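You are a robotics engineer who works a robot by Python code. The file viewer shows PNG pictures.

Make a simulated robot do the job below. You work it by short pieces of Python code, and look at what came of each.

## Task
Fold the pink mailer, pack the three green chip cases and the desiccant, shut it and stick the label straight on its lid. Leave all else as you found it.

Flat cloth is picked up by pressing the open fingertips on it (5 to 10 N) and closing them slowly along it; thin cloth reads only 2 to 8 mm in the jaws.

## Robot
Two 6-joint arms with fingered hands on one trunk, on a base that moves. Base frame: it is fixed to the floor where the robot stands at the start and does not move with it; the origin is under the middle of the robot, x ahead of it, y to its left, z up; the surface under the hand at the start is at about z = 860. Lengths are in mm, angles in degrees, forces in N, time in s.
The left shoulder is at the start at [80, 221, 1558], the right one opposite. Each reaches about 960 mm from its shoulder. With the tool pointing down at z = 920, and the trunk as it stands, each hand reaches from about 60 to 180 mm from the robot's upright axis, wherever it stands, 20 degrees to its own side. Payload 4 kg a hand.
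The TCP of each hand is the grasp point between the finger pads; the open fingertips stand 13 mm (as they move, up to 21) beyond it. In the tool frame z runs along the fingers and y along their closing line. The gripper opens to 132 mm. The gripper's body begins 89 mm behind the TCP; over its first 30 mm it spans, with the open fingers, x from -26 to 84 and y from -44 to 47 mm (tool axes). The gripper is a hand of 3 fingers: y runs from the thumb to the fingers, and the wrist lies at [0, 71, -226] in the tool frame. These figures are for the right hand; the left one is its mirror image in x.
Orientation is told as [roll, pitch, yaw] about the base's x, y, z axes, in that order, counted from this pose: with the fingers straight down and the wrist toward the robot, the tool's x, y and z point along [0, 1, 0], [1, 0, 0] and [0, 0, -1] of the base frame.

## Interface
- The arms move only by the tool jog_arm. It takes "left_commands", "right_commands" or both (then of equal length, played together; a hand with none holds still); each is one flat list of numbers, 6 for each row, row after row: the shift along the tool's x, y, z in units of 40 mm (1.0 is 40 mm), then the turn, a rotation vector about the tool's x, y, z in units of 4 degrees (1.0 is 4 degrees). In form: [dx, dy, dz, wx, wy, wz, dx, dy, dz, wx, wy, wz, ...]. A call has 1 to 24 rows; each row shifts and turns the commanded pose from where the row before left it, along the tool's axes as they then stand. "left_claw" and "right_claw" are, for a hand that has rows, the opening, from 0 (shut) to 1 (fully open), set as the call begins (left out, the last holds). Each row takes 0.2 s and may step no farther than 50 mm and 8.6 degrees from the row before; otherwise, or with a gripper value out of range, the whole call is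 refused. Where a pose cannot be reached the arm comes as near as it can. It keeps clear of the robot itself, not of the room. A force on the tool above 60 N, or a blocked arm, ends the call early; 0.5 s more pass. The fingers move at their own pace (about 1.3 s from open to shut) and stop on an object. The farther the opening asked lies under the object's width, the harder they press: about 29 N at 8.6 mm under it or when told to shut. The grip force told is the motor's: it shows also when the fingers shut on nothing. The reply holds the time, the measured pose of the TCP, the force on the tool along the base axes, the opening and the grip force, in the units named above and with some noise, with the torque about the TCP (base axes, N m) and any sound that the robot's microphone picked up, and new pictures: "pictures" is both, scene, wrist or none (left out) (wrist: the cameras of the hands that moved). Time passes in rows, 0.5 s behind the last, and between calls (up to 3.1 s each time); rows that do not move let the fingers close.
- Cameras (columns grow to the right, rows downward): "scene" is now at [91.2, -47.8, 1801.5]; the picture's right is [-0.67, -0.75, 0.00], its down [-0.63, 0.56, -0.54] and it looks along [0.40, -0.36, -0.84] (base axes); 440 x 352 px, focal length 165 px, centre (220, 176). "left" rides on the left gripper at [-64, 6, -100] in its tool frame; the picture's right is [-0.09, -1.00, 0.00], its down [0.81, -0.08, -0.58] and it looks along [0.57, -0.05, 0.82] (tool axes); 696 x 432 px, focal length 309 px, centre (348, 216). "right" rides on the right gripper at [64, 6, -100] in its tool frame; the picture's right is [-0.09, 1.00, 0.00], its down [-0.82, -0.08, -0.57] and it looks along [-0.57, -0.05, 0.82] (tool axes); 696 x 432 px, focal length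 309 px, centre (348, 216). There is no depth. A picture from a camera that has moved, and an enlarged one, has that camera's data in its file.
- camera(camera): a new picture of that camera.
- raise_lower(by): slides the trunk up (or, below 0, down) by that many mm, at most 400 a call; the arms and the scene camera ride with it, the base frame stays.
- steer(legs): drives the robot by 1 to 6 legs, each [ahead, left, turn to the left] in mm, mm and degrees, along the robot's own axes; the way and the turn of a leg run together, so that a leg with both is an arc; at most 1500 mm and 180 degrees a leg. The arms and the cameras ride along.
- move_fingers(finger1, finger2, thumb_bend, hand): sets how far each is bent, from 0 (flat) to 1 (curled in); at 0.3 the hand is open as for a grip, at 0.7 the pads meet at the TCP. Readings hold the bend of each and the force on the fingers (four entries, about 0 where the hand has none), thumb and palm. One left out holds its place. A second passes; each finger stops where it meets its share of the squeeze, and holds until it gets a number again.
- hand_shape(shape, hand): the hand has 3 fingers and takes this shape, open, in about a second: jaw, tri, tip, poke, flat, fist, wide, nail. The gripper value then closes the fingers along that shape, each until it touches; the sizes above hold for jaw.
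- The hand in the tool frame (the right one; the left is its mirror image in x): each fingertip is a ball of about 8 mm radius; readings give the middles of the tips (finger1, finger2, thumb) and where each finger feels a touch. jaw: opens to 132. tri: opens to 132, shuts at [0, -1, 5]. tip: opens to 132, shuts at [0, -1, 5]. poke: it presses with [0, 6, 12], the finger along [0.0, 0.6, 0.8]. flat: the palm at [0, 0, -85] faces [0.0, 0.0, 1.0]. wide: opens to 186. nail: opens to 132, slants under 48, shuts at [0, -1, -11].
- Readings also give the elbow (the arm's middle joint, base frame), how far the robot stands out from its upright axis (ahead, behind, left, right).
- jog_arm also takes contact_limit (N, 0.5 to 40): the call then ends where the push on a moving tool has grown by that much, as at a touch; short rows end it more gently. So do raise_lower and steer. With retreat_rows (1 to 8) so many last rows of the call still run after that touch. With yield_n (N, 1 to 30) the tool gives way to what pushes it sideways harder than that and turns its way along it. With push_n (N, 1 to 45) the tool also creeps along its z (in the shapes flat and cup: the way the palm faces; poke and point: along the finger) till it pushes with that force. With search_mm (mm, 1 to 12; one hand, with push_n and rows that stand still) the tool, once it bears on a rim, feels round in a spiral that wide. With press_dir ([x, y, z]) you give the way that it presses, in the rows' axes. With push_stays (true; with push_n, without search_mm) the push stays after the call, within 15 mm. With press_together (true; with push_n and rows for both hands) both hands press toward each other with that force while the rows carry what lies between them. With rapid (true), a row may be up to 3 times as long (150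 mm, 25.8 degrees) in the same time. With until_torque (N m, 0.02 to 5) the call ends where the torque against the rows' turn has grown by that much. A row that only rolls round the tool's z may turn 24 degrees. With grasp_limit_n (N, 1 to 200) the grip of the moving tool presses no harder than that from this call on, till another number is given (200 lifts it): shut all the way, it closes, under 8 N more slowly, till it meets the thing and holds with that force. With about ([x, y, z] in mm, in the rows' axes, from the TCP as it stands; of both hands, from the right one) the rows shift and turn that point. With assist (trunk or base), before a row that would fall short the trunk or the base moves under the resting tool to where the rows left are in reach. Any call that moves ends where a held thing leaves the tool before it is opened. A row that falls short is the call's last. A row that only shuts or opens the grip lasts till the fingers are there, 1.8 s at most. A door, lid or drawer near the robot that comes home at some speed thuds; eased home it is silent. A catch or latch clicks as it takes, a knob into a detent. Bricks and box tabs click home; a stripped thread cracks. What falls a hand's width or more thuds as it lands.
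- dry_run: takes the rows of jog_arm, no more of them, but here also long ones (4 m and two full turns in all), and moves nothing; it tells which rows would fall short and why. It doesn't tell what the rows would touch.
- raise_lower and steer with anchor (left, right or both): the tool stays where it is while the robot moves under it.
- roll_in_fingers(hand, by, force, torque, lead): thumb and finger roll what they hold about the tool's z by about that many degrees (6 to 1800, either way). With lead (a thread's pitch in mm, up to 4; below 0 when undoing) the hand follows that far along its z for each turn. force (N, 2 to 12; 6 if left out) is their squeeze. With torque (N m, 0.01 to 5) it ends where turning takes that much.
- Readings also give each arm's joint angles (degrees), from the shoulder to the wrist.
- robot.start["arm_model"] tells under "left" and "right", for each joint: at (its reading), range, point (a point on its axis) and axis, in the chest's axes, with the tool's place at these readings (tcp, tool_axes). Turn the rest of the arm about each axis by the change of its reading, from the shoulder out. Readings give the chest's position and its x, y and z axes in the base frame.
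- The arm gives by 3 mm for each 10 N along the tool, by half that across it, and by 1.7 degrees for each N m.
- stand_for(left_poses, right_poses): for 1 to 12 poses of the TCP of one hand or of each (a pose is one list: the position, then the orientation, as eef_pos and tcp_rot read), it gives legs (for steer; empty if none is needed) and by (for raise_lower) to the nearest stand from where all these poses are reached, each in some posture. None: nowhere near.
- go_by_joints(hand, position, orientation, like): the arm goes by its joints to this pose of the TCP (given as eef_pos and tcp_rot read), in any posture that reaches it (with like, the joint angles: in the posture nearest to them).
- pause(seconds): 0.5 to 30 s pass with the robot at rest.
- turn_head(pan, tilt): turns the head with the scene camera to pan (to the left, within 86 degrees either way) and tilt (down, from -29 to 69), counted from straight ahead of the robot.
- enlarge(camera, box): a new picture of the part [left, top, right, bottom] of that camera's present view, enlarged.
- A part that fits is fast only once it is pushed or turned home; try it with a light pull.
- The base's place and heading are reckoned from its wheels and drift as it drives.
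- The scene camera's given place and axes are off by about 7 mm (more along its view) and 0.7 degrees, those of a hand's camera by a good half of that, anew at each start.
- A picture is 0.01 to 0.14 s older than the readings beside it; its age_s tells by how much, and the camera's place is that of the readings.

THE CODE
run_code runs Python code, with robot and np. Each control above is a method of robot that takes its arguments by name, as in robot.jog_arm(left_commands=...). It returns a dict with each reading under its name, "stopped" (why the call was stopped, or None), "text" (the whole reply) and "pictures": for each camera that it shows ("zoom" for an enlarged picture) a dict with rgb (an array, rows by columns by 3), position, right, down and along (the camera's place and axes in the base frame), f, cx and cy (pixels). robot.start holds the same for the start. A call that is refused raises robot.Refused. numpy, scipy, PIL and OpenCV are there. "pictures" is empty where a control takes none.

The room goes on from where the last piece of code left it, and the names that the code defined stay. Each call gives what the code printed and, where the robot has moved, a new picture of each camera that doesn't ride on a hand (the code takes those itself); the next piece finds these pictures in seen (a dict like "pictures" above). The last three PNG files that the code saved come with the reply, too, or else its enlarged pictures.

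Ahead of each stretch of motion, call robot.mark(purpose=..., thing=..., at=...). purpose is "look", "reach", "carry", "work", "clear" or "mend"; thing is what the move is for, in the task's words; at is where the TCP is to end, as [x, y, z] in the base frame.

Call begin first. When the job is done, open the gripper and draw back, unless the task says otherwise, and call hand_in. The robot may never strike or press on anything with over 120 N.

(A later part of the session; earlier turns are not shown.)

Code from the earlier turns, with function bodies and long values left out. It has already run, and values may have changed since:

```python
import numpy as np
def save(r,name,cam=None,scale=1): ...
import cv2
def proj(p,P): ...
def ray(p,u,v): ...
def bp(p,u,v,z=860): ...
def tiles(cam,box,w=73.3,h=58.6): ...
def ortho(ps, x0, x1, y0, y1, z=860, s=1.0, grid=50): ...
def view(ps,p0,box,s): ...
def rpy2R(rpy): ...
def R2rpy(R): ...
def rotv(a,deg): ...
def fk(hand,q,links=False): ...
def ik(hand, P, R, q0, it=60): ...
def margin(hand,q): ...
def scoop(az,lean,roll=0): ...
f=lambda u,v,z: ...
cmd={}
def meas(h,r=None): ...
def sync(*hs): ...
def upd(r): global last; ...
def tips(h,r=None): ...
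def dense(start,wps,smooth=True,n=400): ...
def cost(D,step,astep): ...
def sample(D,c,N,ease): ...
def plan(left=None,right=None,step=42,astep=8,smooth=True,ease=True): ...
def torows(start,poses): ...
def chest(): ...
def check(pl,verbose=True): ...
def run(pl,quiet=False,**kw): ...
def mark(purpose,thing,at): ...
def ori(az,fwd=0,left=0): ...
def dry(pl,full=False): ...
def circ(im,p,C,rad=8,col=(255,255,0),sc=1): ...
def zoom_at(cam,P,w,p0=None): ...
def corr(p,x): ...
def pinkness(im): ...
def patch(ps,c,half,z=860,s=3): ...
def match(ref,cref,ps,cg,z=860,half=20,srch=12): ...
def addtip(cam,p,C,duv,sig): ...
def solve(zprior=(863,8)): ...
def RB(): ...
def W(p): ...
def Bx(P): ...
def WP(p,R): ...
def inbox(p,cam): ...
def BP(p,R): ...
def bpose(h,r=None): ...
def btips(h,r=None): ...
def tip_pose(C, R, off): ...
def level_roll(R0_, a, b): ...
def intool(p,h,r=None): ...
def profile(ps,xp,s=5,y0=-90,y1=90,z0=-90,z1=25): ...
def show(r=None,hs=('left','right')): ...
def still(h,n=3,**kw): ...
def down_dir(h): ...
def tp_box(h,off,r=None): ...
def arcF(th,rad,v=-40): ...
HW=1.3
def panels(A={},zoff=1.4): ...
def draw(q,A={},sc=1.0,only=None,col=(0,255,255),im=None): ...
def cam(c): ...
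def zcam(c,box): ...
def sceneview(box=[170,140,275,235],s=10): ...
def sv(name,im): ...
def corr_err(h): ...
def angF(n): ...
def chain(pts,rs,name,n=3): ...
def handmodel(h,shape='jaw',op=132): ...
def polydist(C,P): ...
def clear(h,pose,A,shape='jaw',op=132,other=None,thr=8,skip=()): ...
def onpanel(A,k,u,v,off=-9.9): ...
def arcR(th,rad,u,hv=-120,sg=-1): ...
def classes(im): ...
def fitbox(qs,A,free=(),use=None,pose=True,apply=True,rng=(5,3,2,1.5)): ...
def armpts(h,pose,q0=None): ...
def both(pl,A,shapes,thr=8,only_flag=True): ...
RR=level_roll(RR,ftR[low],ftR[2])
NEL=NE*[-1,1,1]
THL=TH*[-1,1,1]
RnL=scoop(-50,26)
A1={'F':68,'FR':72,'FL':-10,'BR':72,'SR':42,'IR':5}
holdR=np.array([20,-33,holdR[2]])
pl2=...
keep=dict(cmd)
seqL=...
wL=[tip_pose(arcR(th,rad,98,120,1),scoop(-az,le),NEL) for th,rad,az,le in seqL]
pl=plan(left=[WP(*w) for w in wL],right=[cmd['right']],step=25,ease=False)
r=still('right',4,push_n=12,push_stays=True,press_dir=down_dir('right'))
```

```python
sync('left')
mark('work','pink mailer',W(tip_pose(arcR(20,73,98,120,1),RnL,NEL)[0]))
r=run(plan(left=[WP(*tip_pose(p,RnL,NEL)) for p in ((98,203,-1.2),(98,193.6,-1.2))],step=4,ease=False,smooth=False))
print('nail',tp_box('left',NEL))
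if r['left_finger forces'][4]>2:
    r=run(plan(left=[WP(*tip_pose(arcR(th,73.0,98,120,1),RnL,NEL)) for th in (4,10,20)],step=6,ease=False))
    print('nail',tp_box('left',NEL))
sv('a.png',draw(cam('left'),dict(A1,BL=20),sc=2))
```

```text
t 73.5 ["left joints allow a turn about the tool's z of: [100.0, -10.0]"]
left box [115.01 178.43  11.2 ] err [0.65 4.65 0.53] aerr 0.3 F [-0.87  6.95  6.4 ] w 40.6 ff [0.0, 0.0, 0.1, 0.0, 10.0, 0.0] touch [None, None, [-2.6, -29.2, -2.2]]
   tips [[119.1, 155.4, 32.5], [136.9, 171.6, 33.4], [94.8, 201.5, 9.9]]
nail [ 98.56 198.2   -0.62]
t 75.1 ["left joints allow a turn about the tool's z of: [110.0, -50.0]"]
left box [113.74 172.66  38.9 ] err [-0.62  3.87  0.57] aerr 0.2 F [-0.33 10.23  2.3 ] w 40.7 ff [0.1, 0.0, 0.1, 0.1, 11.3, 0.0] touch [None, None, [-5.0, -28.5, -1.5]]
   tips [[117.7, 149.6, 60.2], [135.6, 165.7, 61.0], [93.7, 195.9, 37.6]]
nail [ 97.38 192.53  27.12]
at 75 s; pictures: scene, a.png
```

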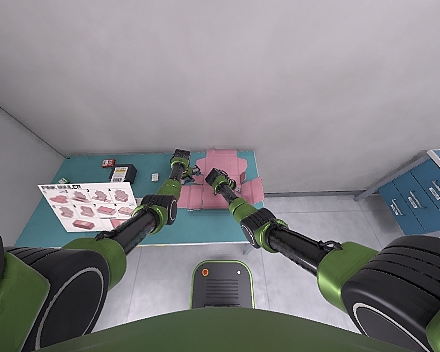

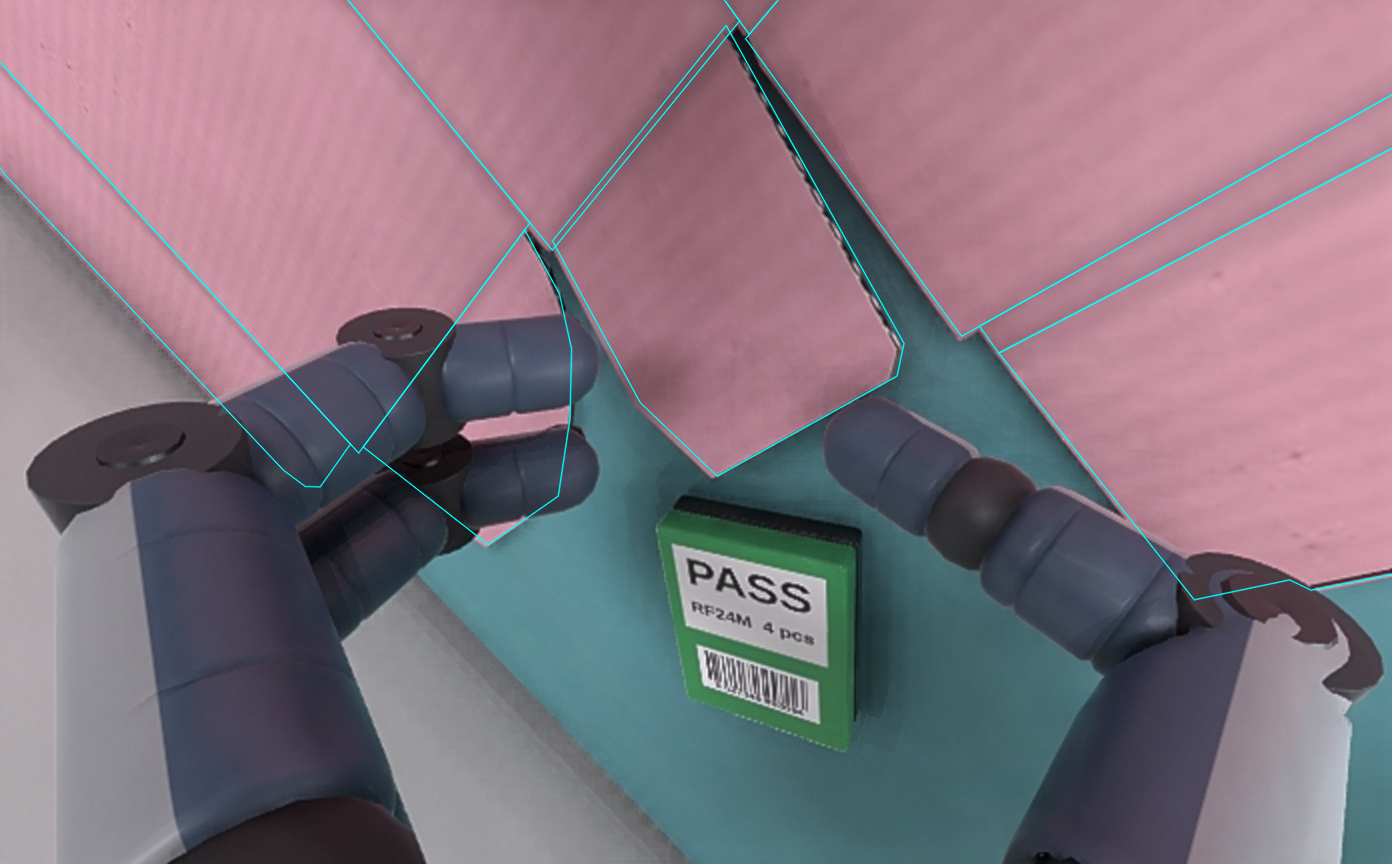

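```python
NCL=NEL+[-5,0,0]
c0=cmd['left']; u0=Bx(c0[0]+c0[1]@NCL); print(u0)
seqL=((32,71.8,51,28),(46,71.8,53,31),(62,71.5,57,36),(78,71,64,42),(95,69.5,71,47),(112,67,77,50),(128,64,82,51),(141,62,85,52))
wL=[tip_pose(arcR(th,rad,u0[0],120,1),scoop(-az,le),NCL) for th,rad,az,le in seqL]
mark('work','pink mailer',W(wL[-1][0]))
r=run(plan(left=[WP(*w) for w in wL],step=14,ease=False)); show(r,['right'])
sv('a.png',draw(cam('left'),dict(A1,BL=141),sc=2)); sv('b.png',draw(sceneview(),dict(A1,BL=141)))
```

```text
[ 94.17 185.38  26.47]
t 78.8 ["left joints allow a turn about the tool's z of: [70.0, -10.0]"]
left box [103.08  54.37  59.9 ] err [ 2.57 -0.04 -2.55] aerr 0.3 F [0. 0. 0.] w 39.7 ff [0.0, 0.0, 0.0, 0.1, 0.0, 0.1] touch None
   tips [[92.3, 44.7, 88.0], [116.1, 47.8, 88.3], [100.2, 81.2, 45.2]]
t 78.8 ["left joints allow a turn about the tool's z of: [70.0, -10.0]"]
right box [ 20.94 -33.49  14.7 ] err [ 0.94 -0.49  0.02] aerr 0.5 F [ 0.19  1.03 12.4 ] w 130.6 ff [5.4, 0.1, 0.0, 0.0, 6.4, 0.0] touch [[15.6, 79.0, 11.5], None, [0.9, -75.0, 11.7]]
   tips [[10.3, 40.2, 8.4], [33.5, 41.0, 12.4], [21.7, -108.3, 9.5]]
at 79 s; pictures: scene, a.png, b.png
```

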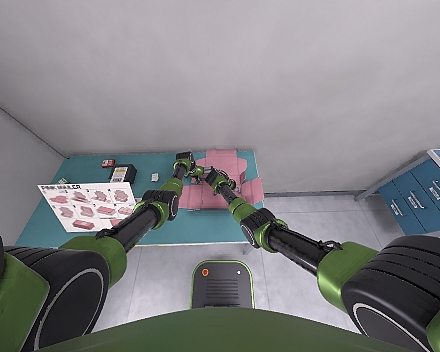

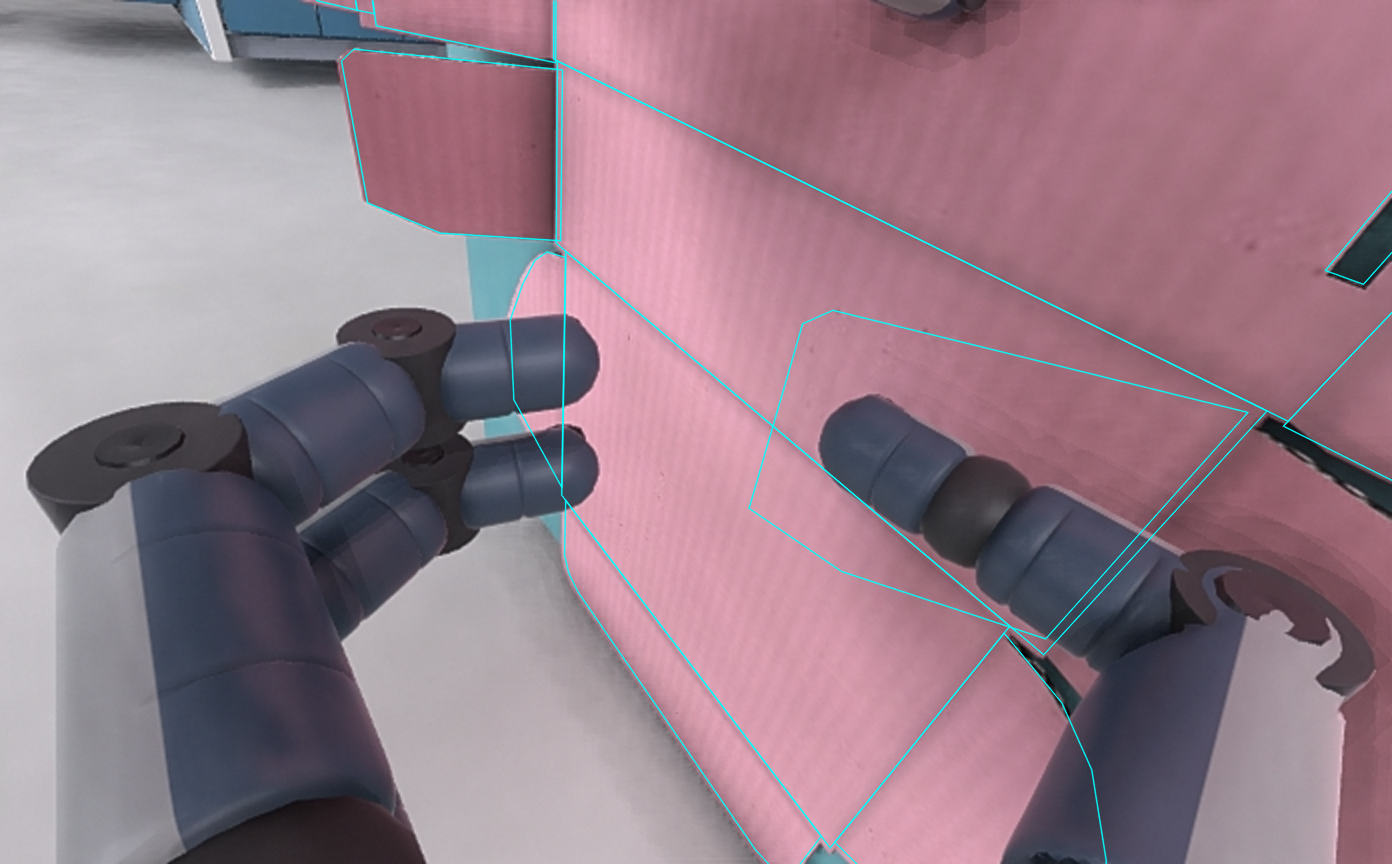

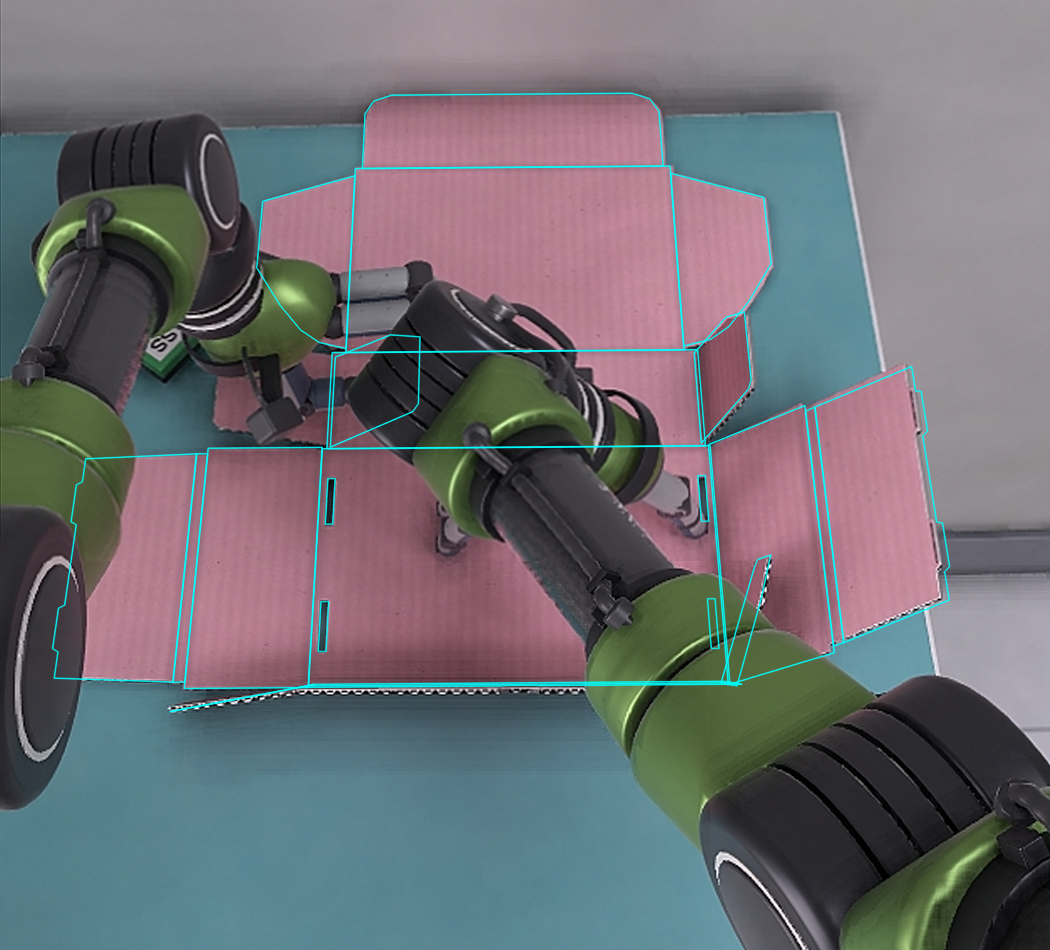

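```python
q=sceneview([178,170,215,196],28)
im=cv2.resize(q['rgb'],None,fx=1,fy=1)
for a,c in ((10,(0,255,0)),(20,(255,255,0)),(30,(0,255,255))): im=draw(q,dict(A1,BL=a),only=['BL'],col=c,im=im)
sv('a.png',im)
q=cam('left'); im=cv2.resize(q['rgb'],None,fx=2,fy=2)
for a,c in ((10,(0,255,0)),(20,(255,255,0)),(30,(0,255,255))): im=draw(q,dict(A1,BL=a),only=['BL'],col=c,im=im,sc=2)
sv('b.png',im[300:864,900:])
q=cam('right'); im=cv2.resize(q['rgb'],None,fx=2,fy=2)
for a,c in ((10,(0,255,0)),(20,(255,255,0)),(30,(0,255,255))): im=draw(q,dict(A1,BL=a),only=['BL'],col=c,im=im,sc=2)
sv('c.png',im)
```

```text
at 79 s; pictures: a.png, b.png, c.png
```

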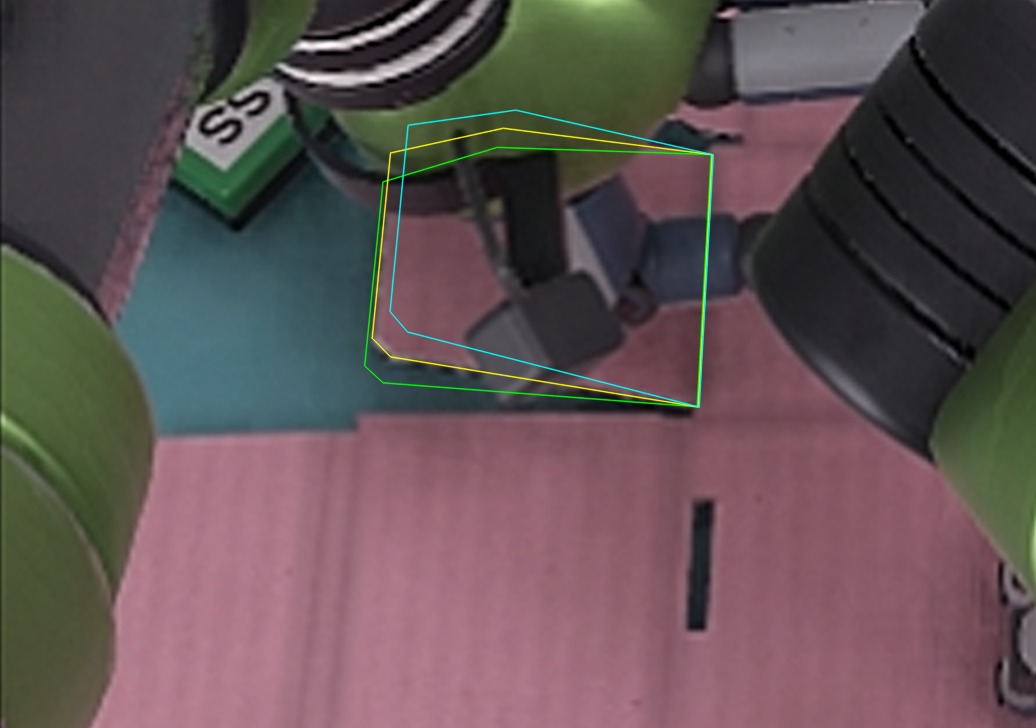

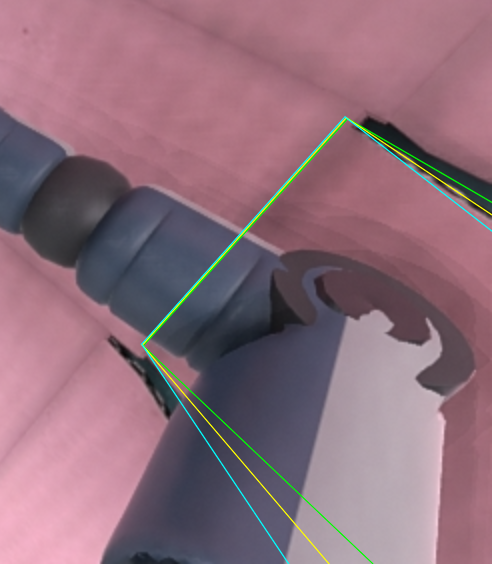

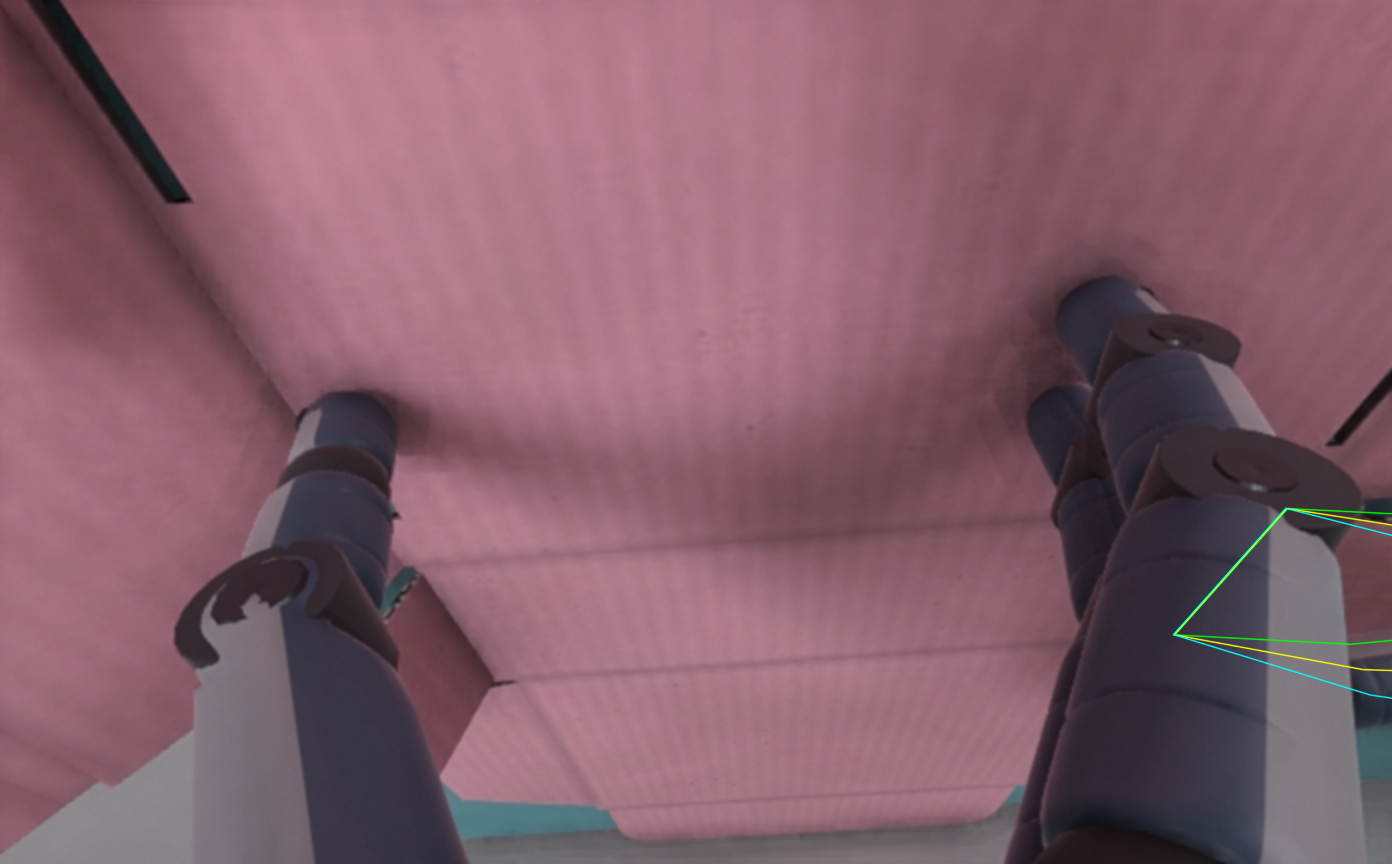

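```python
sync('left')
A2=dict(A1,BL=20)
w1=[tip_pose((99,150,56),scoop(-76,42),THL),tip_pose((97,206,44),scoop(-66,33),THL),tip_pose((96,209,19),scoop(-62,30),THL),tip_pose((97,197,13),scoop(-62,30),THL)]
pa=plan(left=[WP(*w) for w in w1],step=28); check(pa); both(pa,A2,{'left':('nail',39),'right':('jaw',132)})
w2=[]
for th,az,le in ((21,62,30),(35,62,33),(55,65,38),(78,70,44),(100,75,48),(122,81,51),(142,85,52)):
    w=tip_pose(onpanel({'BL':th},'BL',99,180,-10.2),scoop(-az,le),THL); w2.append(w); print(th,w[0]+w[1]@THL,clear('left',w,dict(A1,BL=th),'nail'))
mark('mend','pink mailer',W(w1[-1][0]))
r=run(pa)
mark('work','pink mailer',W(w2[-1][0]))
r=run(plan(left=[WP(*w) for w in w2],step=16))
sv('a.png',draw(cam('left'),dict(A1,BL=141),sc=2)); sv('b.png',draw(sceneview(),dict(A1,BL=141)))
```

```text
left 8 margins [37, 40, 37, 35, 34, 36, 34, 32] end q [ -0.24  34.05   0.    34.23  -9.12 -73.4  -58.2 ]
7 {'left': ['BL-thtip 5']} L-R arm arm 85
21 [ 99.   179.67  13.28] ['BL-thtip 0', 'SL-th 8']
35 [ 99.   175.    27.36] ['BL-thtip 0']
55 [ 99.   162.77  44.6 ] ['BL-thtip 0']
78 [ 99.   142.45  57.87] ['BL-thtip 0']
100 [ 99.   119.63  62.16] ['BL-thtip 0']
122 [99.   96.85 57.59] ['BL-thtip 0']
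142 [99.   79.   46.28] ['BL-thtip 0']
t 80.9 ["left joints allow a turn about the tool's z of: [90.0, -20.0]"]
left box [108.  169.1  17.7] err [-3.5  -0.2   0.85] aerr 0.4 F [-0.32  0.17 -0.1 ] w 39.8 ff [0.0, 0.1, 0.1, 0.0, 0.0, 0.1] touch None
   tips [[106.3, 147.2, 40.5], [127.1, 159.3, 41.3], [93.2, 195.8, 14.0]]
t 83.7 ["left joints allow a turn about the tool's z of: [70.0, -20.0]"]
left box [98.64 50.86 63.8 ] err [-2.57 -0.68  2.24] aerr 0.2 F [ 0.1   0.01 -0.3 ] w 38.7 ff [0.0, 0.1, 0.0, 0.0, 0.6, 0.0] touch [None, None, [-5.7, -27.5, -1.0]]
   tips [[87.7, 41.1, 91.8], [111.5, 44.3, 92.3], [97.0, 77.9, 49.7]]
at 84 s; pictures: scene, a.png, b.png
```

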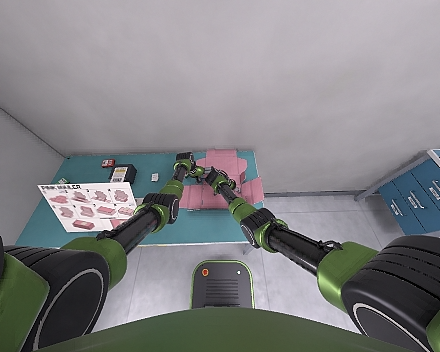

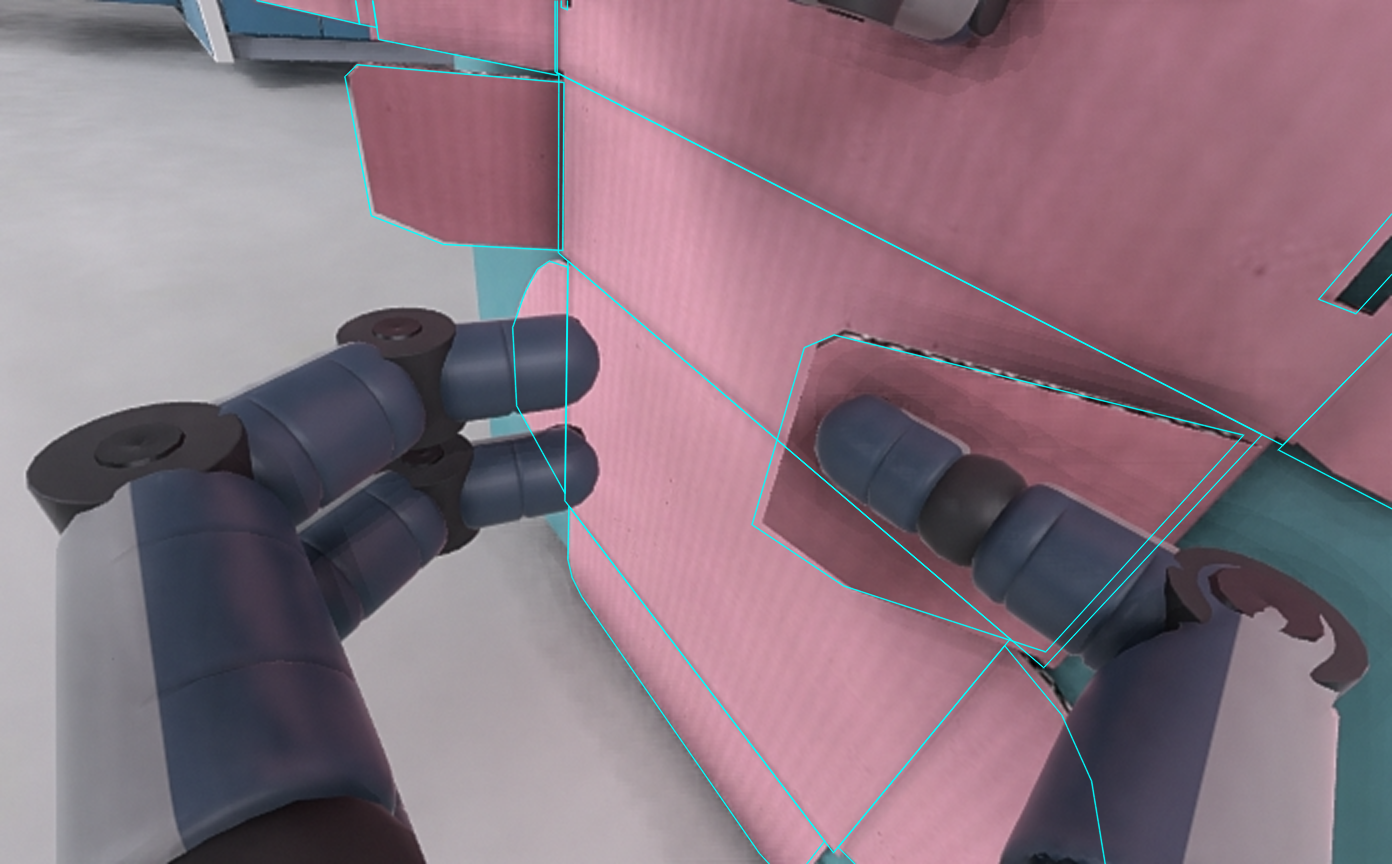

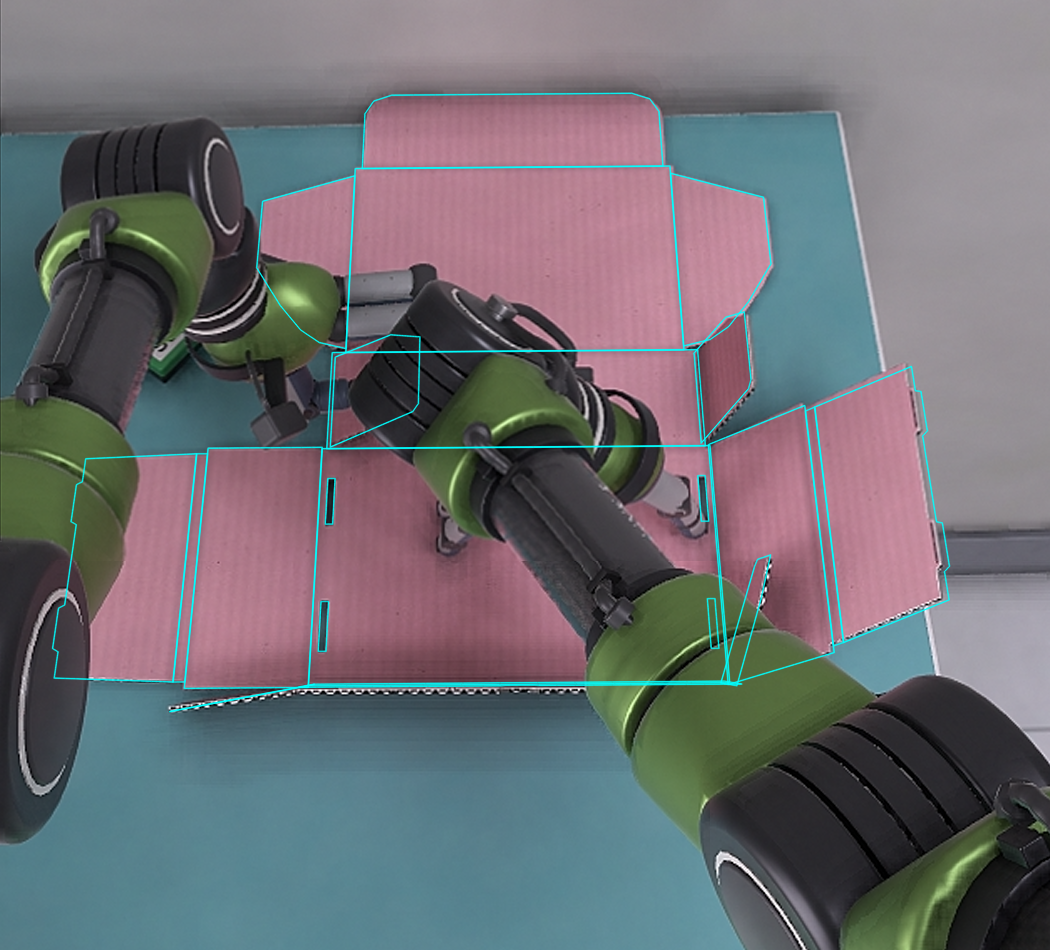

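```python
sync('left')
A2=dict(A1,BL=70)
w1=[tip_pose((88,112,68),scoop(-80,48),THL),tip_pose((58,150,80),scoop(-62,40),THL),((45,165,125),ori(-25,30,-10))]
p1=plan(left=[WP(*w) for w in w1],step=34); check(p1); both(p1,A2,{'left':('nail',39),'right':('jaw',132)})
keep=dict(cmd); cmd['left']=p1['left'][-1]
w2=[((55,160,125),ori(20,28,-5)),((85,140,120),ori(62,20,-3)),((108,126,112),ori(90,12))]
p2=plan(left=[WP(*w) for w in w2],step=34); q=check(p2); both(p2,A2,{'left':('jaw',132),'right':('jaw',132)})
cmd['left']=p2['left'][-1]
PIN=np.array([0,0,5.])
def pinB(th,fwd,h=42,r=55):
    c=onpanel({'B':th,'BL':90},'BL',79.5+h,120+r,0); return tip_pose(c,ori(90,fwd),PIN)
w3=[pinB(0,8)]+[pinB(th,fw) for th,fw in ((10,18),(20,28),(30,37),(40,44),(55,50),(70,53),(82,54),(90,54))]
p3=plan(left=[WP(*w) for w in w3],step=20); check(p3)
for w,th in zip(w3,(0,10,20,30,40,55,70,82,90)): print(th,w[0],clear('left',w,dict(A1,BL=90,B=th),'jaw',3,other=(bpose('right'),'jaw',132),skip=['BL']),clear('right',bpose('right'),dict(A1,BL=90,B=th),skip=['base']))
both(p3,A1,{'left':('jaw',3),'right':('jaw',132)},thr=-100)
cmd.update(keep)
```

```text
left 11 margins [40, 34, 30, 27, 24, 21, 18, 15, 12, 9, 8] end q [  -5.5    10.33    0.     88.9    -5.27 -106.83  -16.41]
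0 {'left': ['BL-th -10']} L-R f1tip f2 57
1 {'left': ['BL-th -6']} L-R cable arm 64
2 {'left': ['BL-th 2']} L-R cable arm 61
8 {'left': []} L-R cam arm 23
9 {'left': []} L-R cam arm 15
10 {'left': []} L-R cam arm 11
left 16 margins [7, 6, 6, 6, 6, 7, 9, 11, 13, 16, 19, 23, 26, 30, 33, 35] end q [ -2.27  22.27   0.    68.45  40.17 -79.6   84.93]
0 {'left': []} L-R cam arm 8
1 {'left': []} L-R cam arm 3
2 {'left': []} L-R cam arm 0
3 {'left': []} L-R cam arm 1
4 {'left': []} L-R cam arm 4
5 {'left': []} L-R cam arm 10
6 {'left': []} L-R cam arm 18
9 {'left': []} L-R palm arm 22
10 {'left': []} L-R palm arm 21
11 {'left': []} L-R palm arm 21
12 {'left': []} L-R palm arm 22
left 12 margins [36, 39, 42, 44, 47, 53, 59, 66, 62, 59, 58, 57] end q [ -5.57  -8.12   0.    79.84  69.57 -37.7   29.63]
0 [120.8  120.    61.25] [] ['table-thtip 3']
10 [109.77 120.    67.51] [] ['table-thtip 3']
20 [ 97.81 120.    71.76] ['OTHER wrist-wristtip 17'] ['table-thtip 3']
30 [ 85.36 120.    73.92] ['OTHER wrist-wristtip 13'] ['table-thtip 3']
40 [ 72.85 120.    74.03] ['OTHER wrist-wristtip 19'] ['table-thtip 3']
55 [ 54.71 120.    70.47] [] ['table-thtip 3']
70 [ 38.19 120.    62.59] [] ['table-thtip 3']
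82 [ 26.84 120.    53.48] [] ['table-thtip 3']
90 [ 20.45 120.    46.24] ['F-clamp 6', 'FL-clamp 8'] ['table-thtip 3']
4 {'left': []} L-R wrist arm 23
5 {'left': []} L-R wrist arm 12
6 {'left': []} L-R wrist arm 9
7 {'left': []} L-R wrist arm 16
at 84 s; pictures: none, as the robot has not moved
```

```python
w1=[tip_pose((88,115,68),scoop(-80,48),THL),tip_pose((58,165,80),scoop(-62,40),THL),((50,210,115),ori(-25,30,-12))]
p1=plan(left=[WP(*w) for w in w1],step=34); check(p1); both(p1,A2,{'left':('nail',39),'right':('jaw',132)})
keep=dict(cmd); cmd['left']=p1['left'][-1]
w2=[((60,205,118),ori(20,28,-10)),((88,165,118),ori(62,20,-12)),((110,134,112),ori(90,12,-12))]
p2=plan(left=[WP(*w) for w in w2],step=34); q=check(p2); both(p2,A2,{'left':('jaw',132),'right':('jaw',132)})
cmd['left']=p2['left'][-1]
def pinB(th,fwd,h=42,r=55,ea=88):
    c=onpanel({'B':th,'BL':ea},'BL',79.5+h,120+r,0); return tip_pose(c,ori(90,fwd,-9),PIN)
SEQB=((10,18),(20,28),(30,36),(40,42),(55,46),(70,48),(82,48),(90,48))
w3=[pinB(0,8)]+[pinB(th,fw) for th,fw in SEQB]
p3=plan(left=[WP(*w) for w in w3],step=20); check(p3)
for w,th in zip(w3,(0,10,20,30,40,55,70,82,90)): print(th,w[0],clear('left',w,dict(A1,BL=90,B=th),'jaw',3,other=(bpose('right'),'jaw',132),skip=['BL']))
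both(p3,A1,{'left':('jaw',3),'right':('jaw',132)},thr=-100)
cmd.update(keep)
```

```text
left 11 margins [40, 34, 31, 27, 24, 21, 19, 16, 13, 11, 10] end q [   1.28   10.67    0.     86.71   -4.05 -104.36  -22.88]
0 {'left': ['BL-th -10']} L-R f1tip f2 57
1 {'left': ['BL-th -8']} L-R cam arm 67
2 {'left': ['BL-thtip 0']} L-R cam arm 67
left 16 margins [9, 7, 6, 6, 6, 7, 8, 9, 11, 14, 17, 20, 24, 28, 31, 33] end q [  3.49  23.12   0.    63.86  53.21 -81.4   78.06]
left 12 margins [34, 37, 39, 42, 45, 50, 55, 61, 63, 61, 59, 59] end q [ -0.65  -6.47   0.    79.29  72.94 -47.34  34.95]
0 [120.8  122.69  61.16] []
10 [109.77 122.66  67.42] []
20 [ 97.82 122.61  71.68] []
30 [ 85.45 122.55  73.9 ] ['OTHER palm-wristtip 28']
40 [ 73.   122.5   74.07] ['OTHER palm-wristtip 29']
55 [ 54.97 122.46  70.66] []
70 [ 38.5  122.44  62.87] []
82 [ 27.2  122.44  53.85] []
90 [ 20.82 122.44  46.6 ] []
at 84 s; pictures: none, as the robot has not moved
```

```python
mark('reach','pink mailer',W(w2[-1][0]))
r=run(p1,quiet=True)
r=run(p2,left_claw=1.0)
r=upd(robot.hand_shape(shape='jaw',hand='left'))
sv('a.png',draw(cam('left'),A2,sc=2)); sv('b.png',draw(sceneview(),A2))
```

```text
t 90.1 ["left joints allow a turn about the tool's z of: [270.0, -80.0]"]
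left box [109.76 134.99 111.8 ] err [-0.24  0.99 -0.2 ] aerr 0.4 F [ 0.19 -0.78  0.3 ] w 130.8 ff [0.0, 0.0, 0.0, 0.1, 0.0, 0.1] touch None
   tips [[122.5, 206.4, 93.5], [99.2, 204.8, 88.3], [111.0, 61.2, 123.7]]
at 91 s; pictures: scene, a.png, b.png
```

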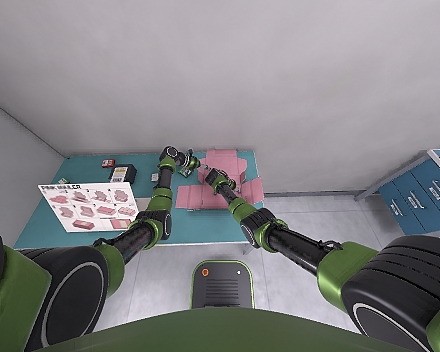

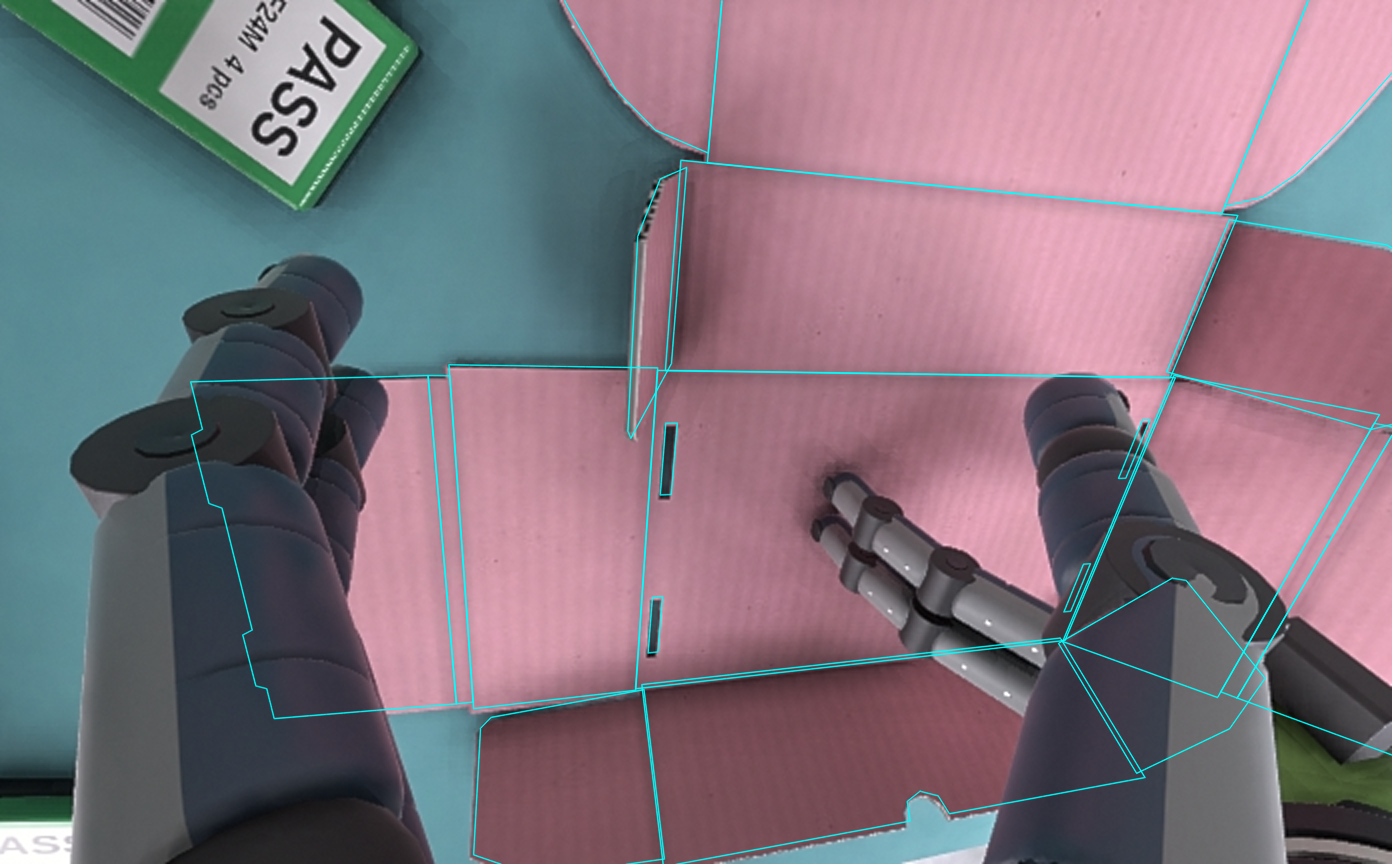

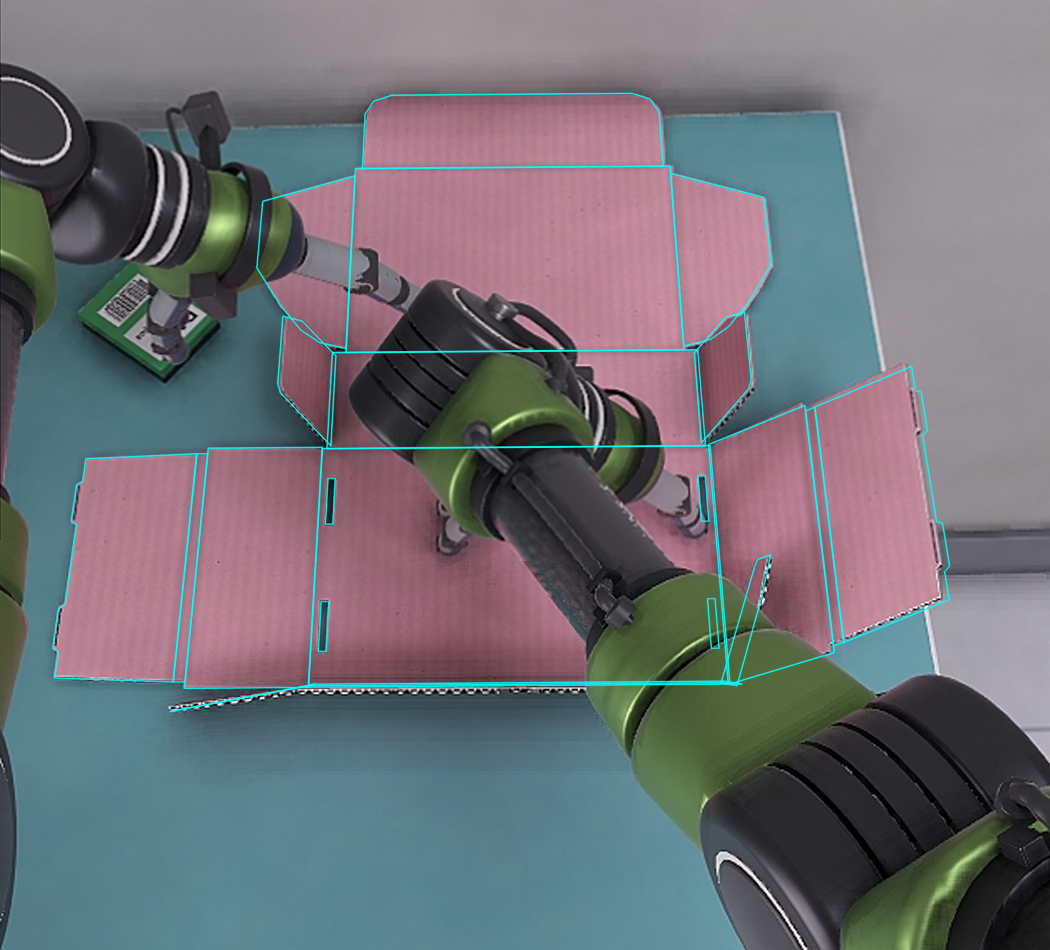

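```python
sync('left')
def pinB(th,fwd,ea=88,lf=-9,h=42,r=55):
    c=onpanel({'B':th,'BL':ea},'BL',79.5+h,120+r,0); return tip_pose(c,ori(90,fwd,lf),PIN)
g=pinB(0,8,72,-15)
mark('reach','pink mailer',W(g[0]))
r=run(plan(left=[WP(*g)],step=14),left_claw=0.3)
mark('work','pink mailer',W(g[0]))
r=still('left',2,left_claw=0.0,grasp_limit_n=14); show(r,['left']); print(r['left_finger_force'],r['left_fingertips'])
sv('a.png',draw(cam('left'),dict(A1,BL=72),sc=2))
```

```text
t 92.7 ["left joints allow a turn about the tool's z of: [20.0, -80.0]"]
left box [120.64 137.6   57.  ] err [-0.17 -0.68 -1.39] aerr 0.3 F [ 0.72 -0.12  0.1 ] w 42.4 ff [0.0, 0.0, 0.0, 0.0, 0.0, 0.0] touch None
   tips [[133.1, 164.2, 45.3], [108.9, 163.8, 43.2], [121.8, 108.1, 60.2]]
t 95.4 ["left joints allow a turn about the tool's z of: [20.0, -80.0]"]
left box [121.02 137.75  56.4 ] err [ 0.22 -0.53 -1.99] aerr 0.2 F [-0.17 -0.22 -0.08] w 0.0 ff [6.5, 6.3, 0.1, 0.0, 12.2, 0.1] touch [[-12.5, 1.7, 5.1], [11.8, 2.8, 5.1], [-0.3, -1.0, 4.2]]
   tips [[134.2, 143.3, 51.5], [110.9, 143.1, 48.2], [121.3, 130.4, 55.4]]
13.9 [[-12.6, 6.6, 5.1], [10.9, 7.3, 5.1], [0.1, -6.8, 2.9]]
at 95 s; pictures: scene, a.png
```

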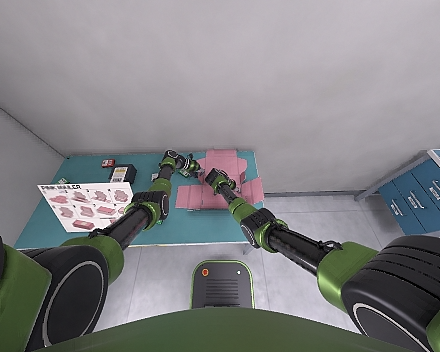

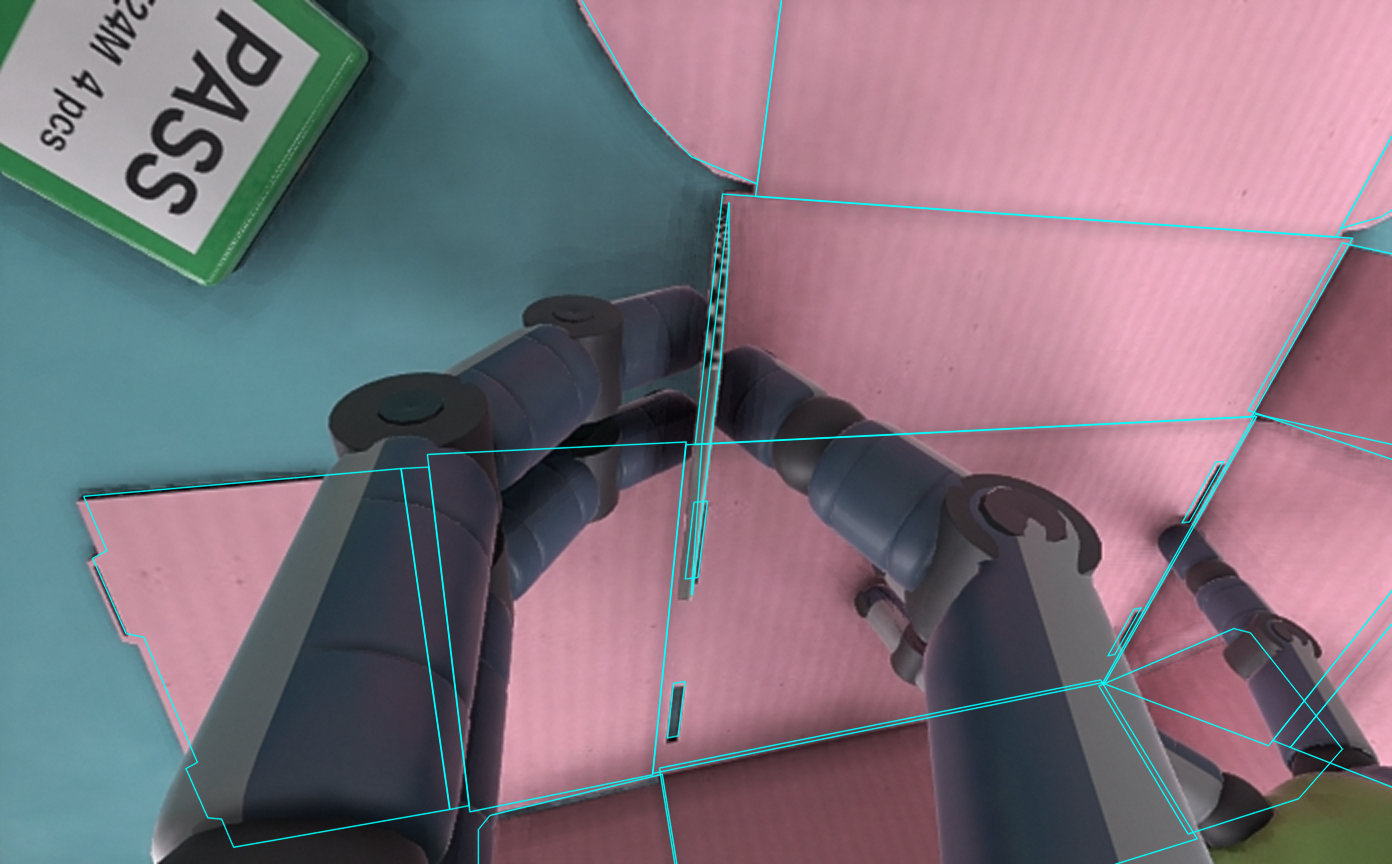

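```python
sync('left')
c=tp_box('left',PIN); hB=c[0]-79.5; rB=np.hypot(c[1]-120,c[2]-HW); print(c,hB,rB)
w3=[pinB(th,fw,ea,lf,hB,rB) for th,fw,ea,lf in ((9,17,75,-14),(18,26,78,-12),(27,34,81,-11),(36,40,84,-10),(45,44,86,-9))]
mark('work','pink mailer',W(w3[-1][0]))
r=run(plan(left=[WP(*w) for w in w3],step=9,astep=5)); show(r,['right'])
A2=dict(A1,BL=86,B=45,lid=-5)
sv('a.png',draw(cam('left'),A2,sc=2)); sv('b.png',draw(sceneview([170,130,275,235]),A2))
```

```text
[121.71 136.47  51.62] 42.20595901933582 52.94090097866858
t 97.9 ["left joints allow a turn about the tool's z of: [140.0, -60.0]"]
left box [ 71.31 126.01  73.6 ] err [2.78 1.76 1.56] aerr 0.4 F [ 4.3   2.08 -3.  ] w 0.0 ff [5.2, 9.3, 0.0, 0.1, 12.8, 0.0] touch [[-10.6, 0.9, 6.1], [11.8, 3.5, 5.9], [0.1, -1.9, 3.6]]
   tips [[82.9, 132.2, 77.1], [65.6, 131.8, 60.2], [74.7, 117.1, 71.5]]
t 97.9 ["left joints allow a turn about the tool's z of: [140.0, -60.0]"]
right box [ 19.38 -29.44  14.9 ] err [-0.62  3.56  0.22] aerr 0.5 F [-3.97  2.28 13.3 ] w 130.2 ff [5.9, 0.1, 0.1, 0.0, 6.4, 0.1] touch [[14.8, 78.5, 11.4], None, [1.5, -75.3, 10.8]]
   tips [[8.2, 44.2, 8.9], [31.4, 45.1, 12.8], [21.2, -103.2, 10.5]]
at 98 s; pictures: scene, a.png, b.png
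```

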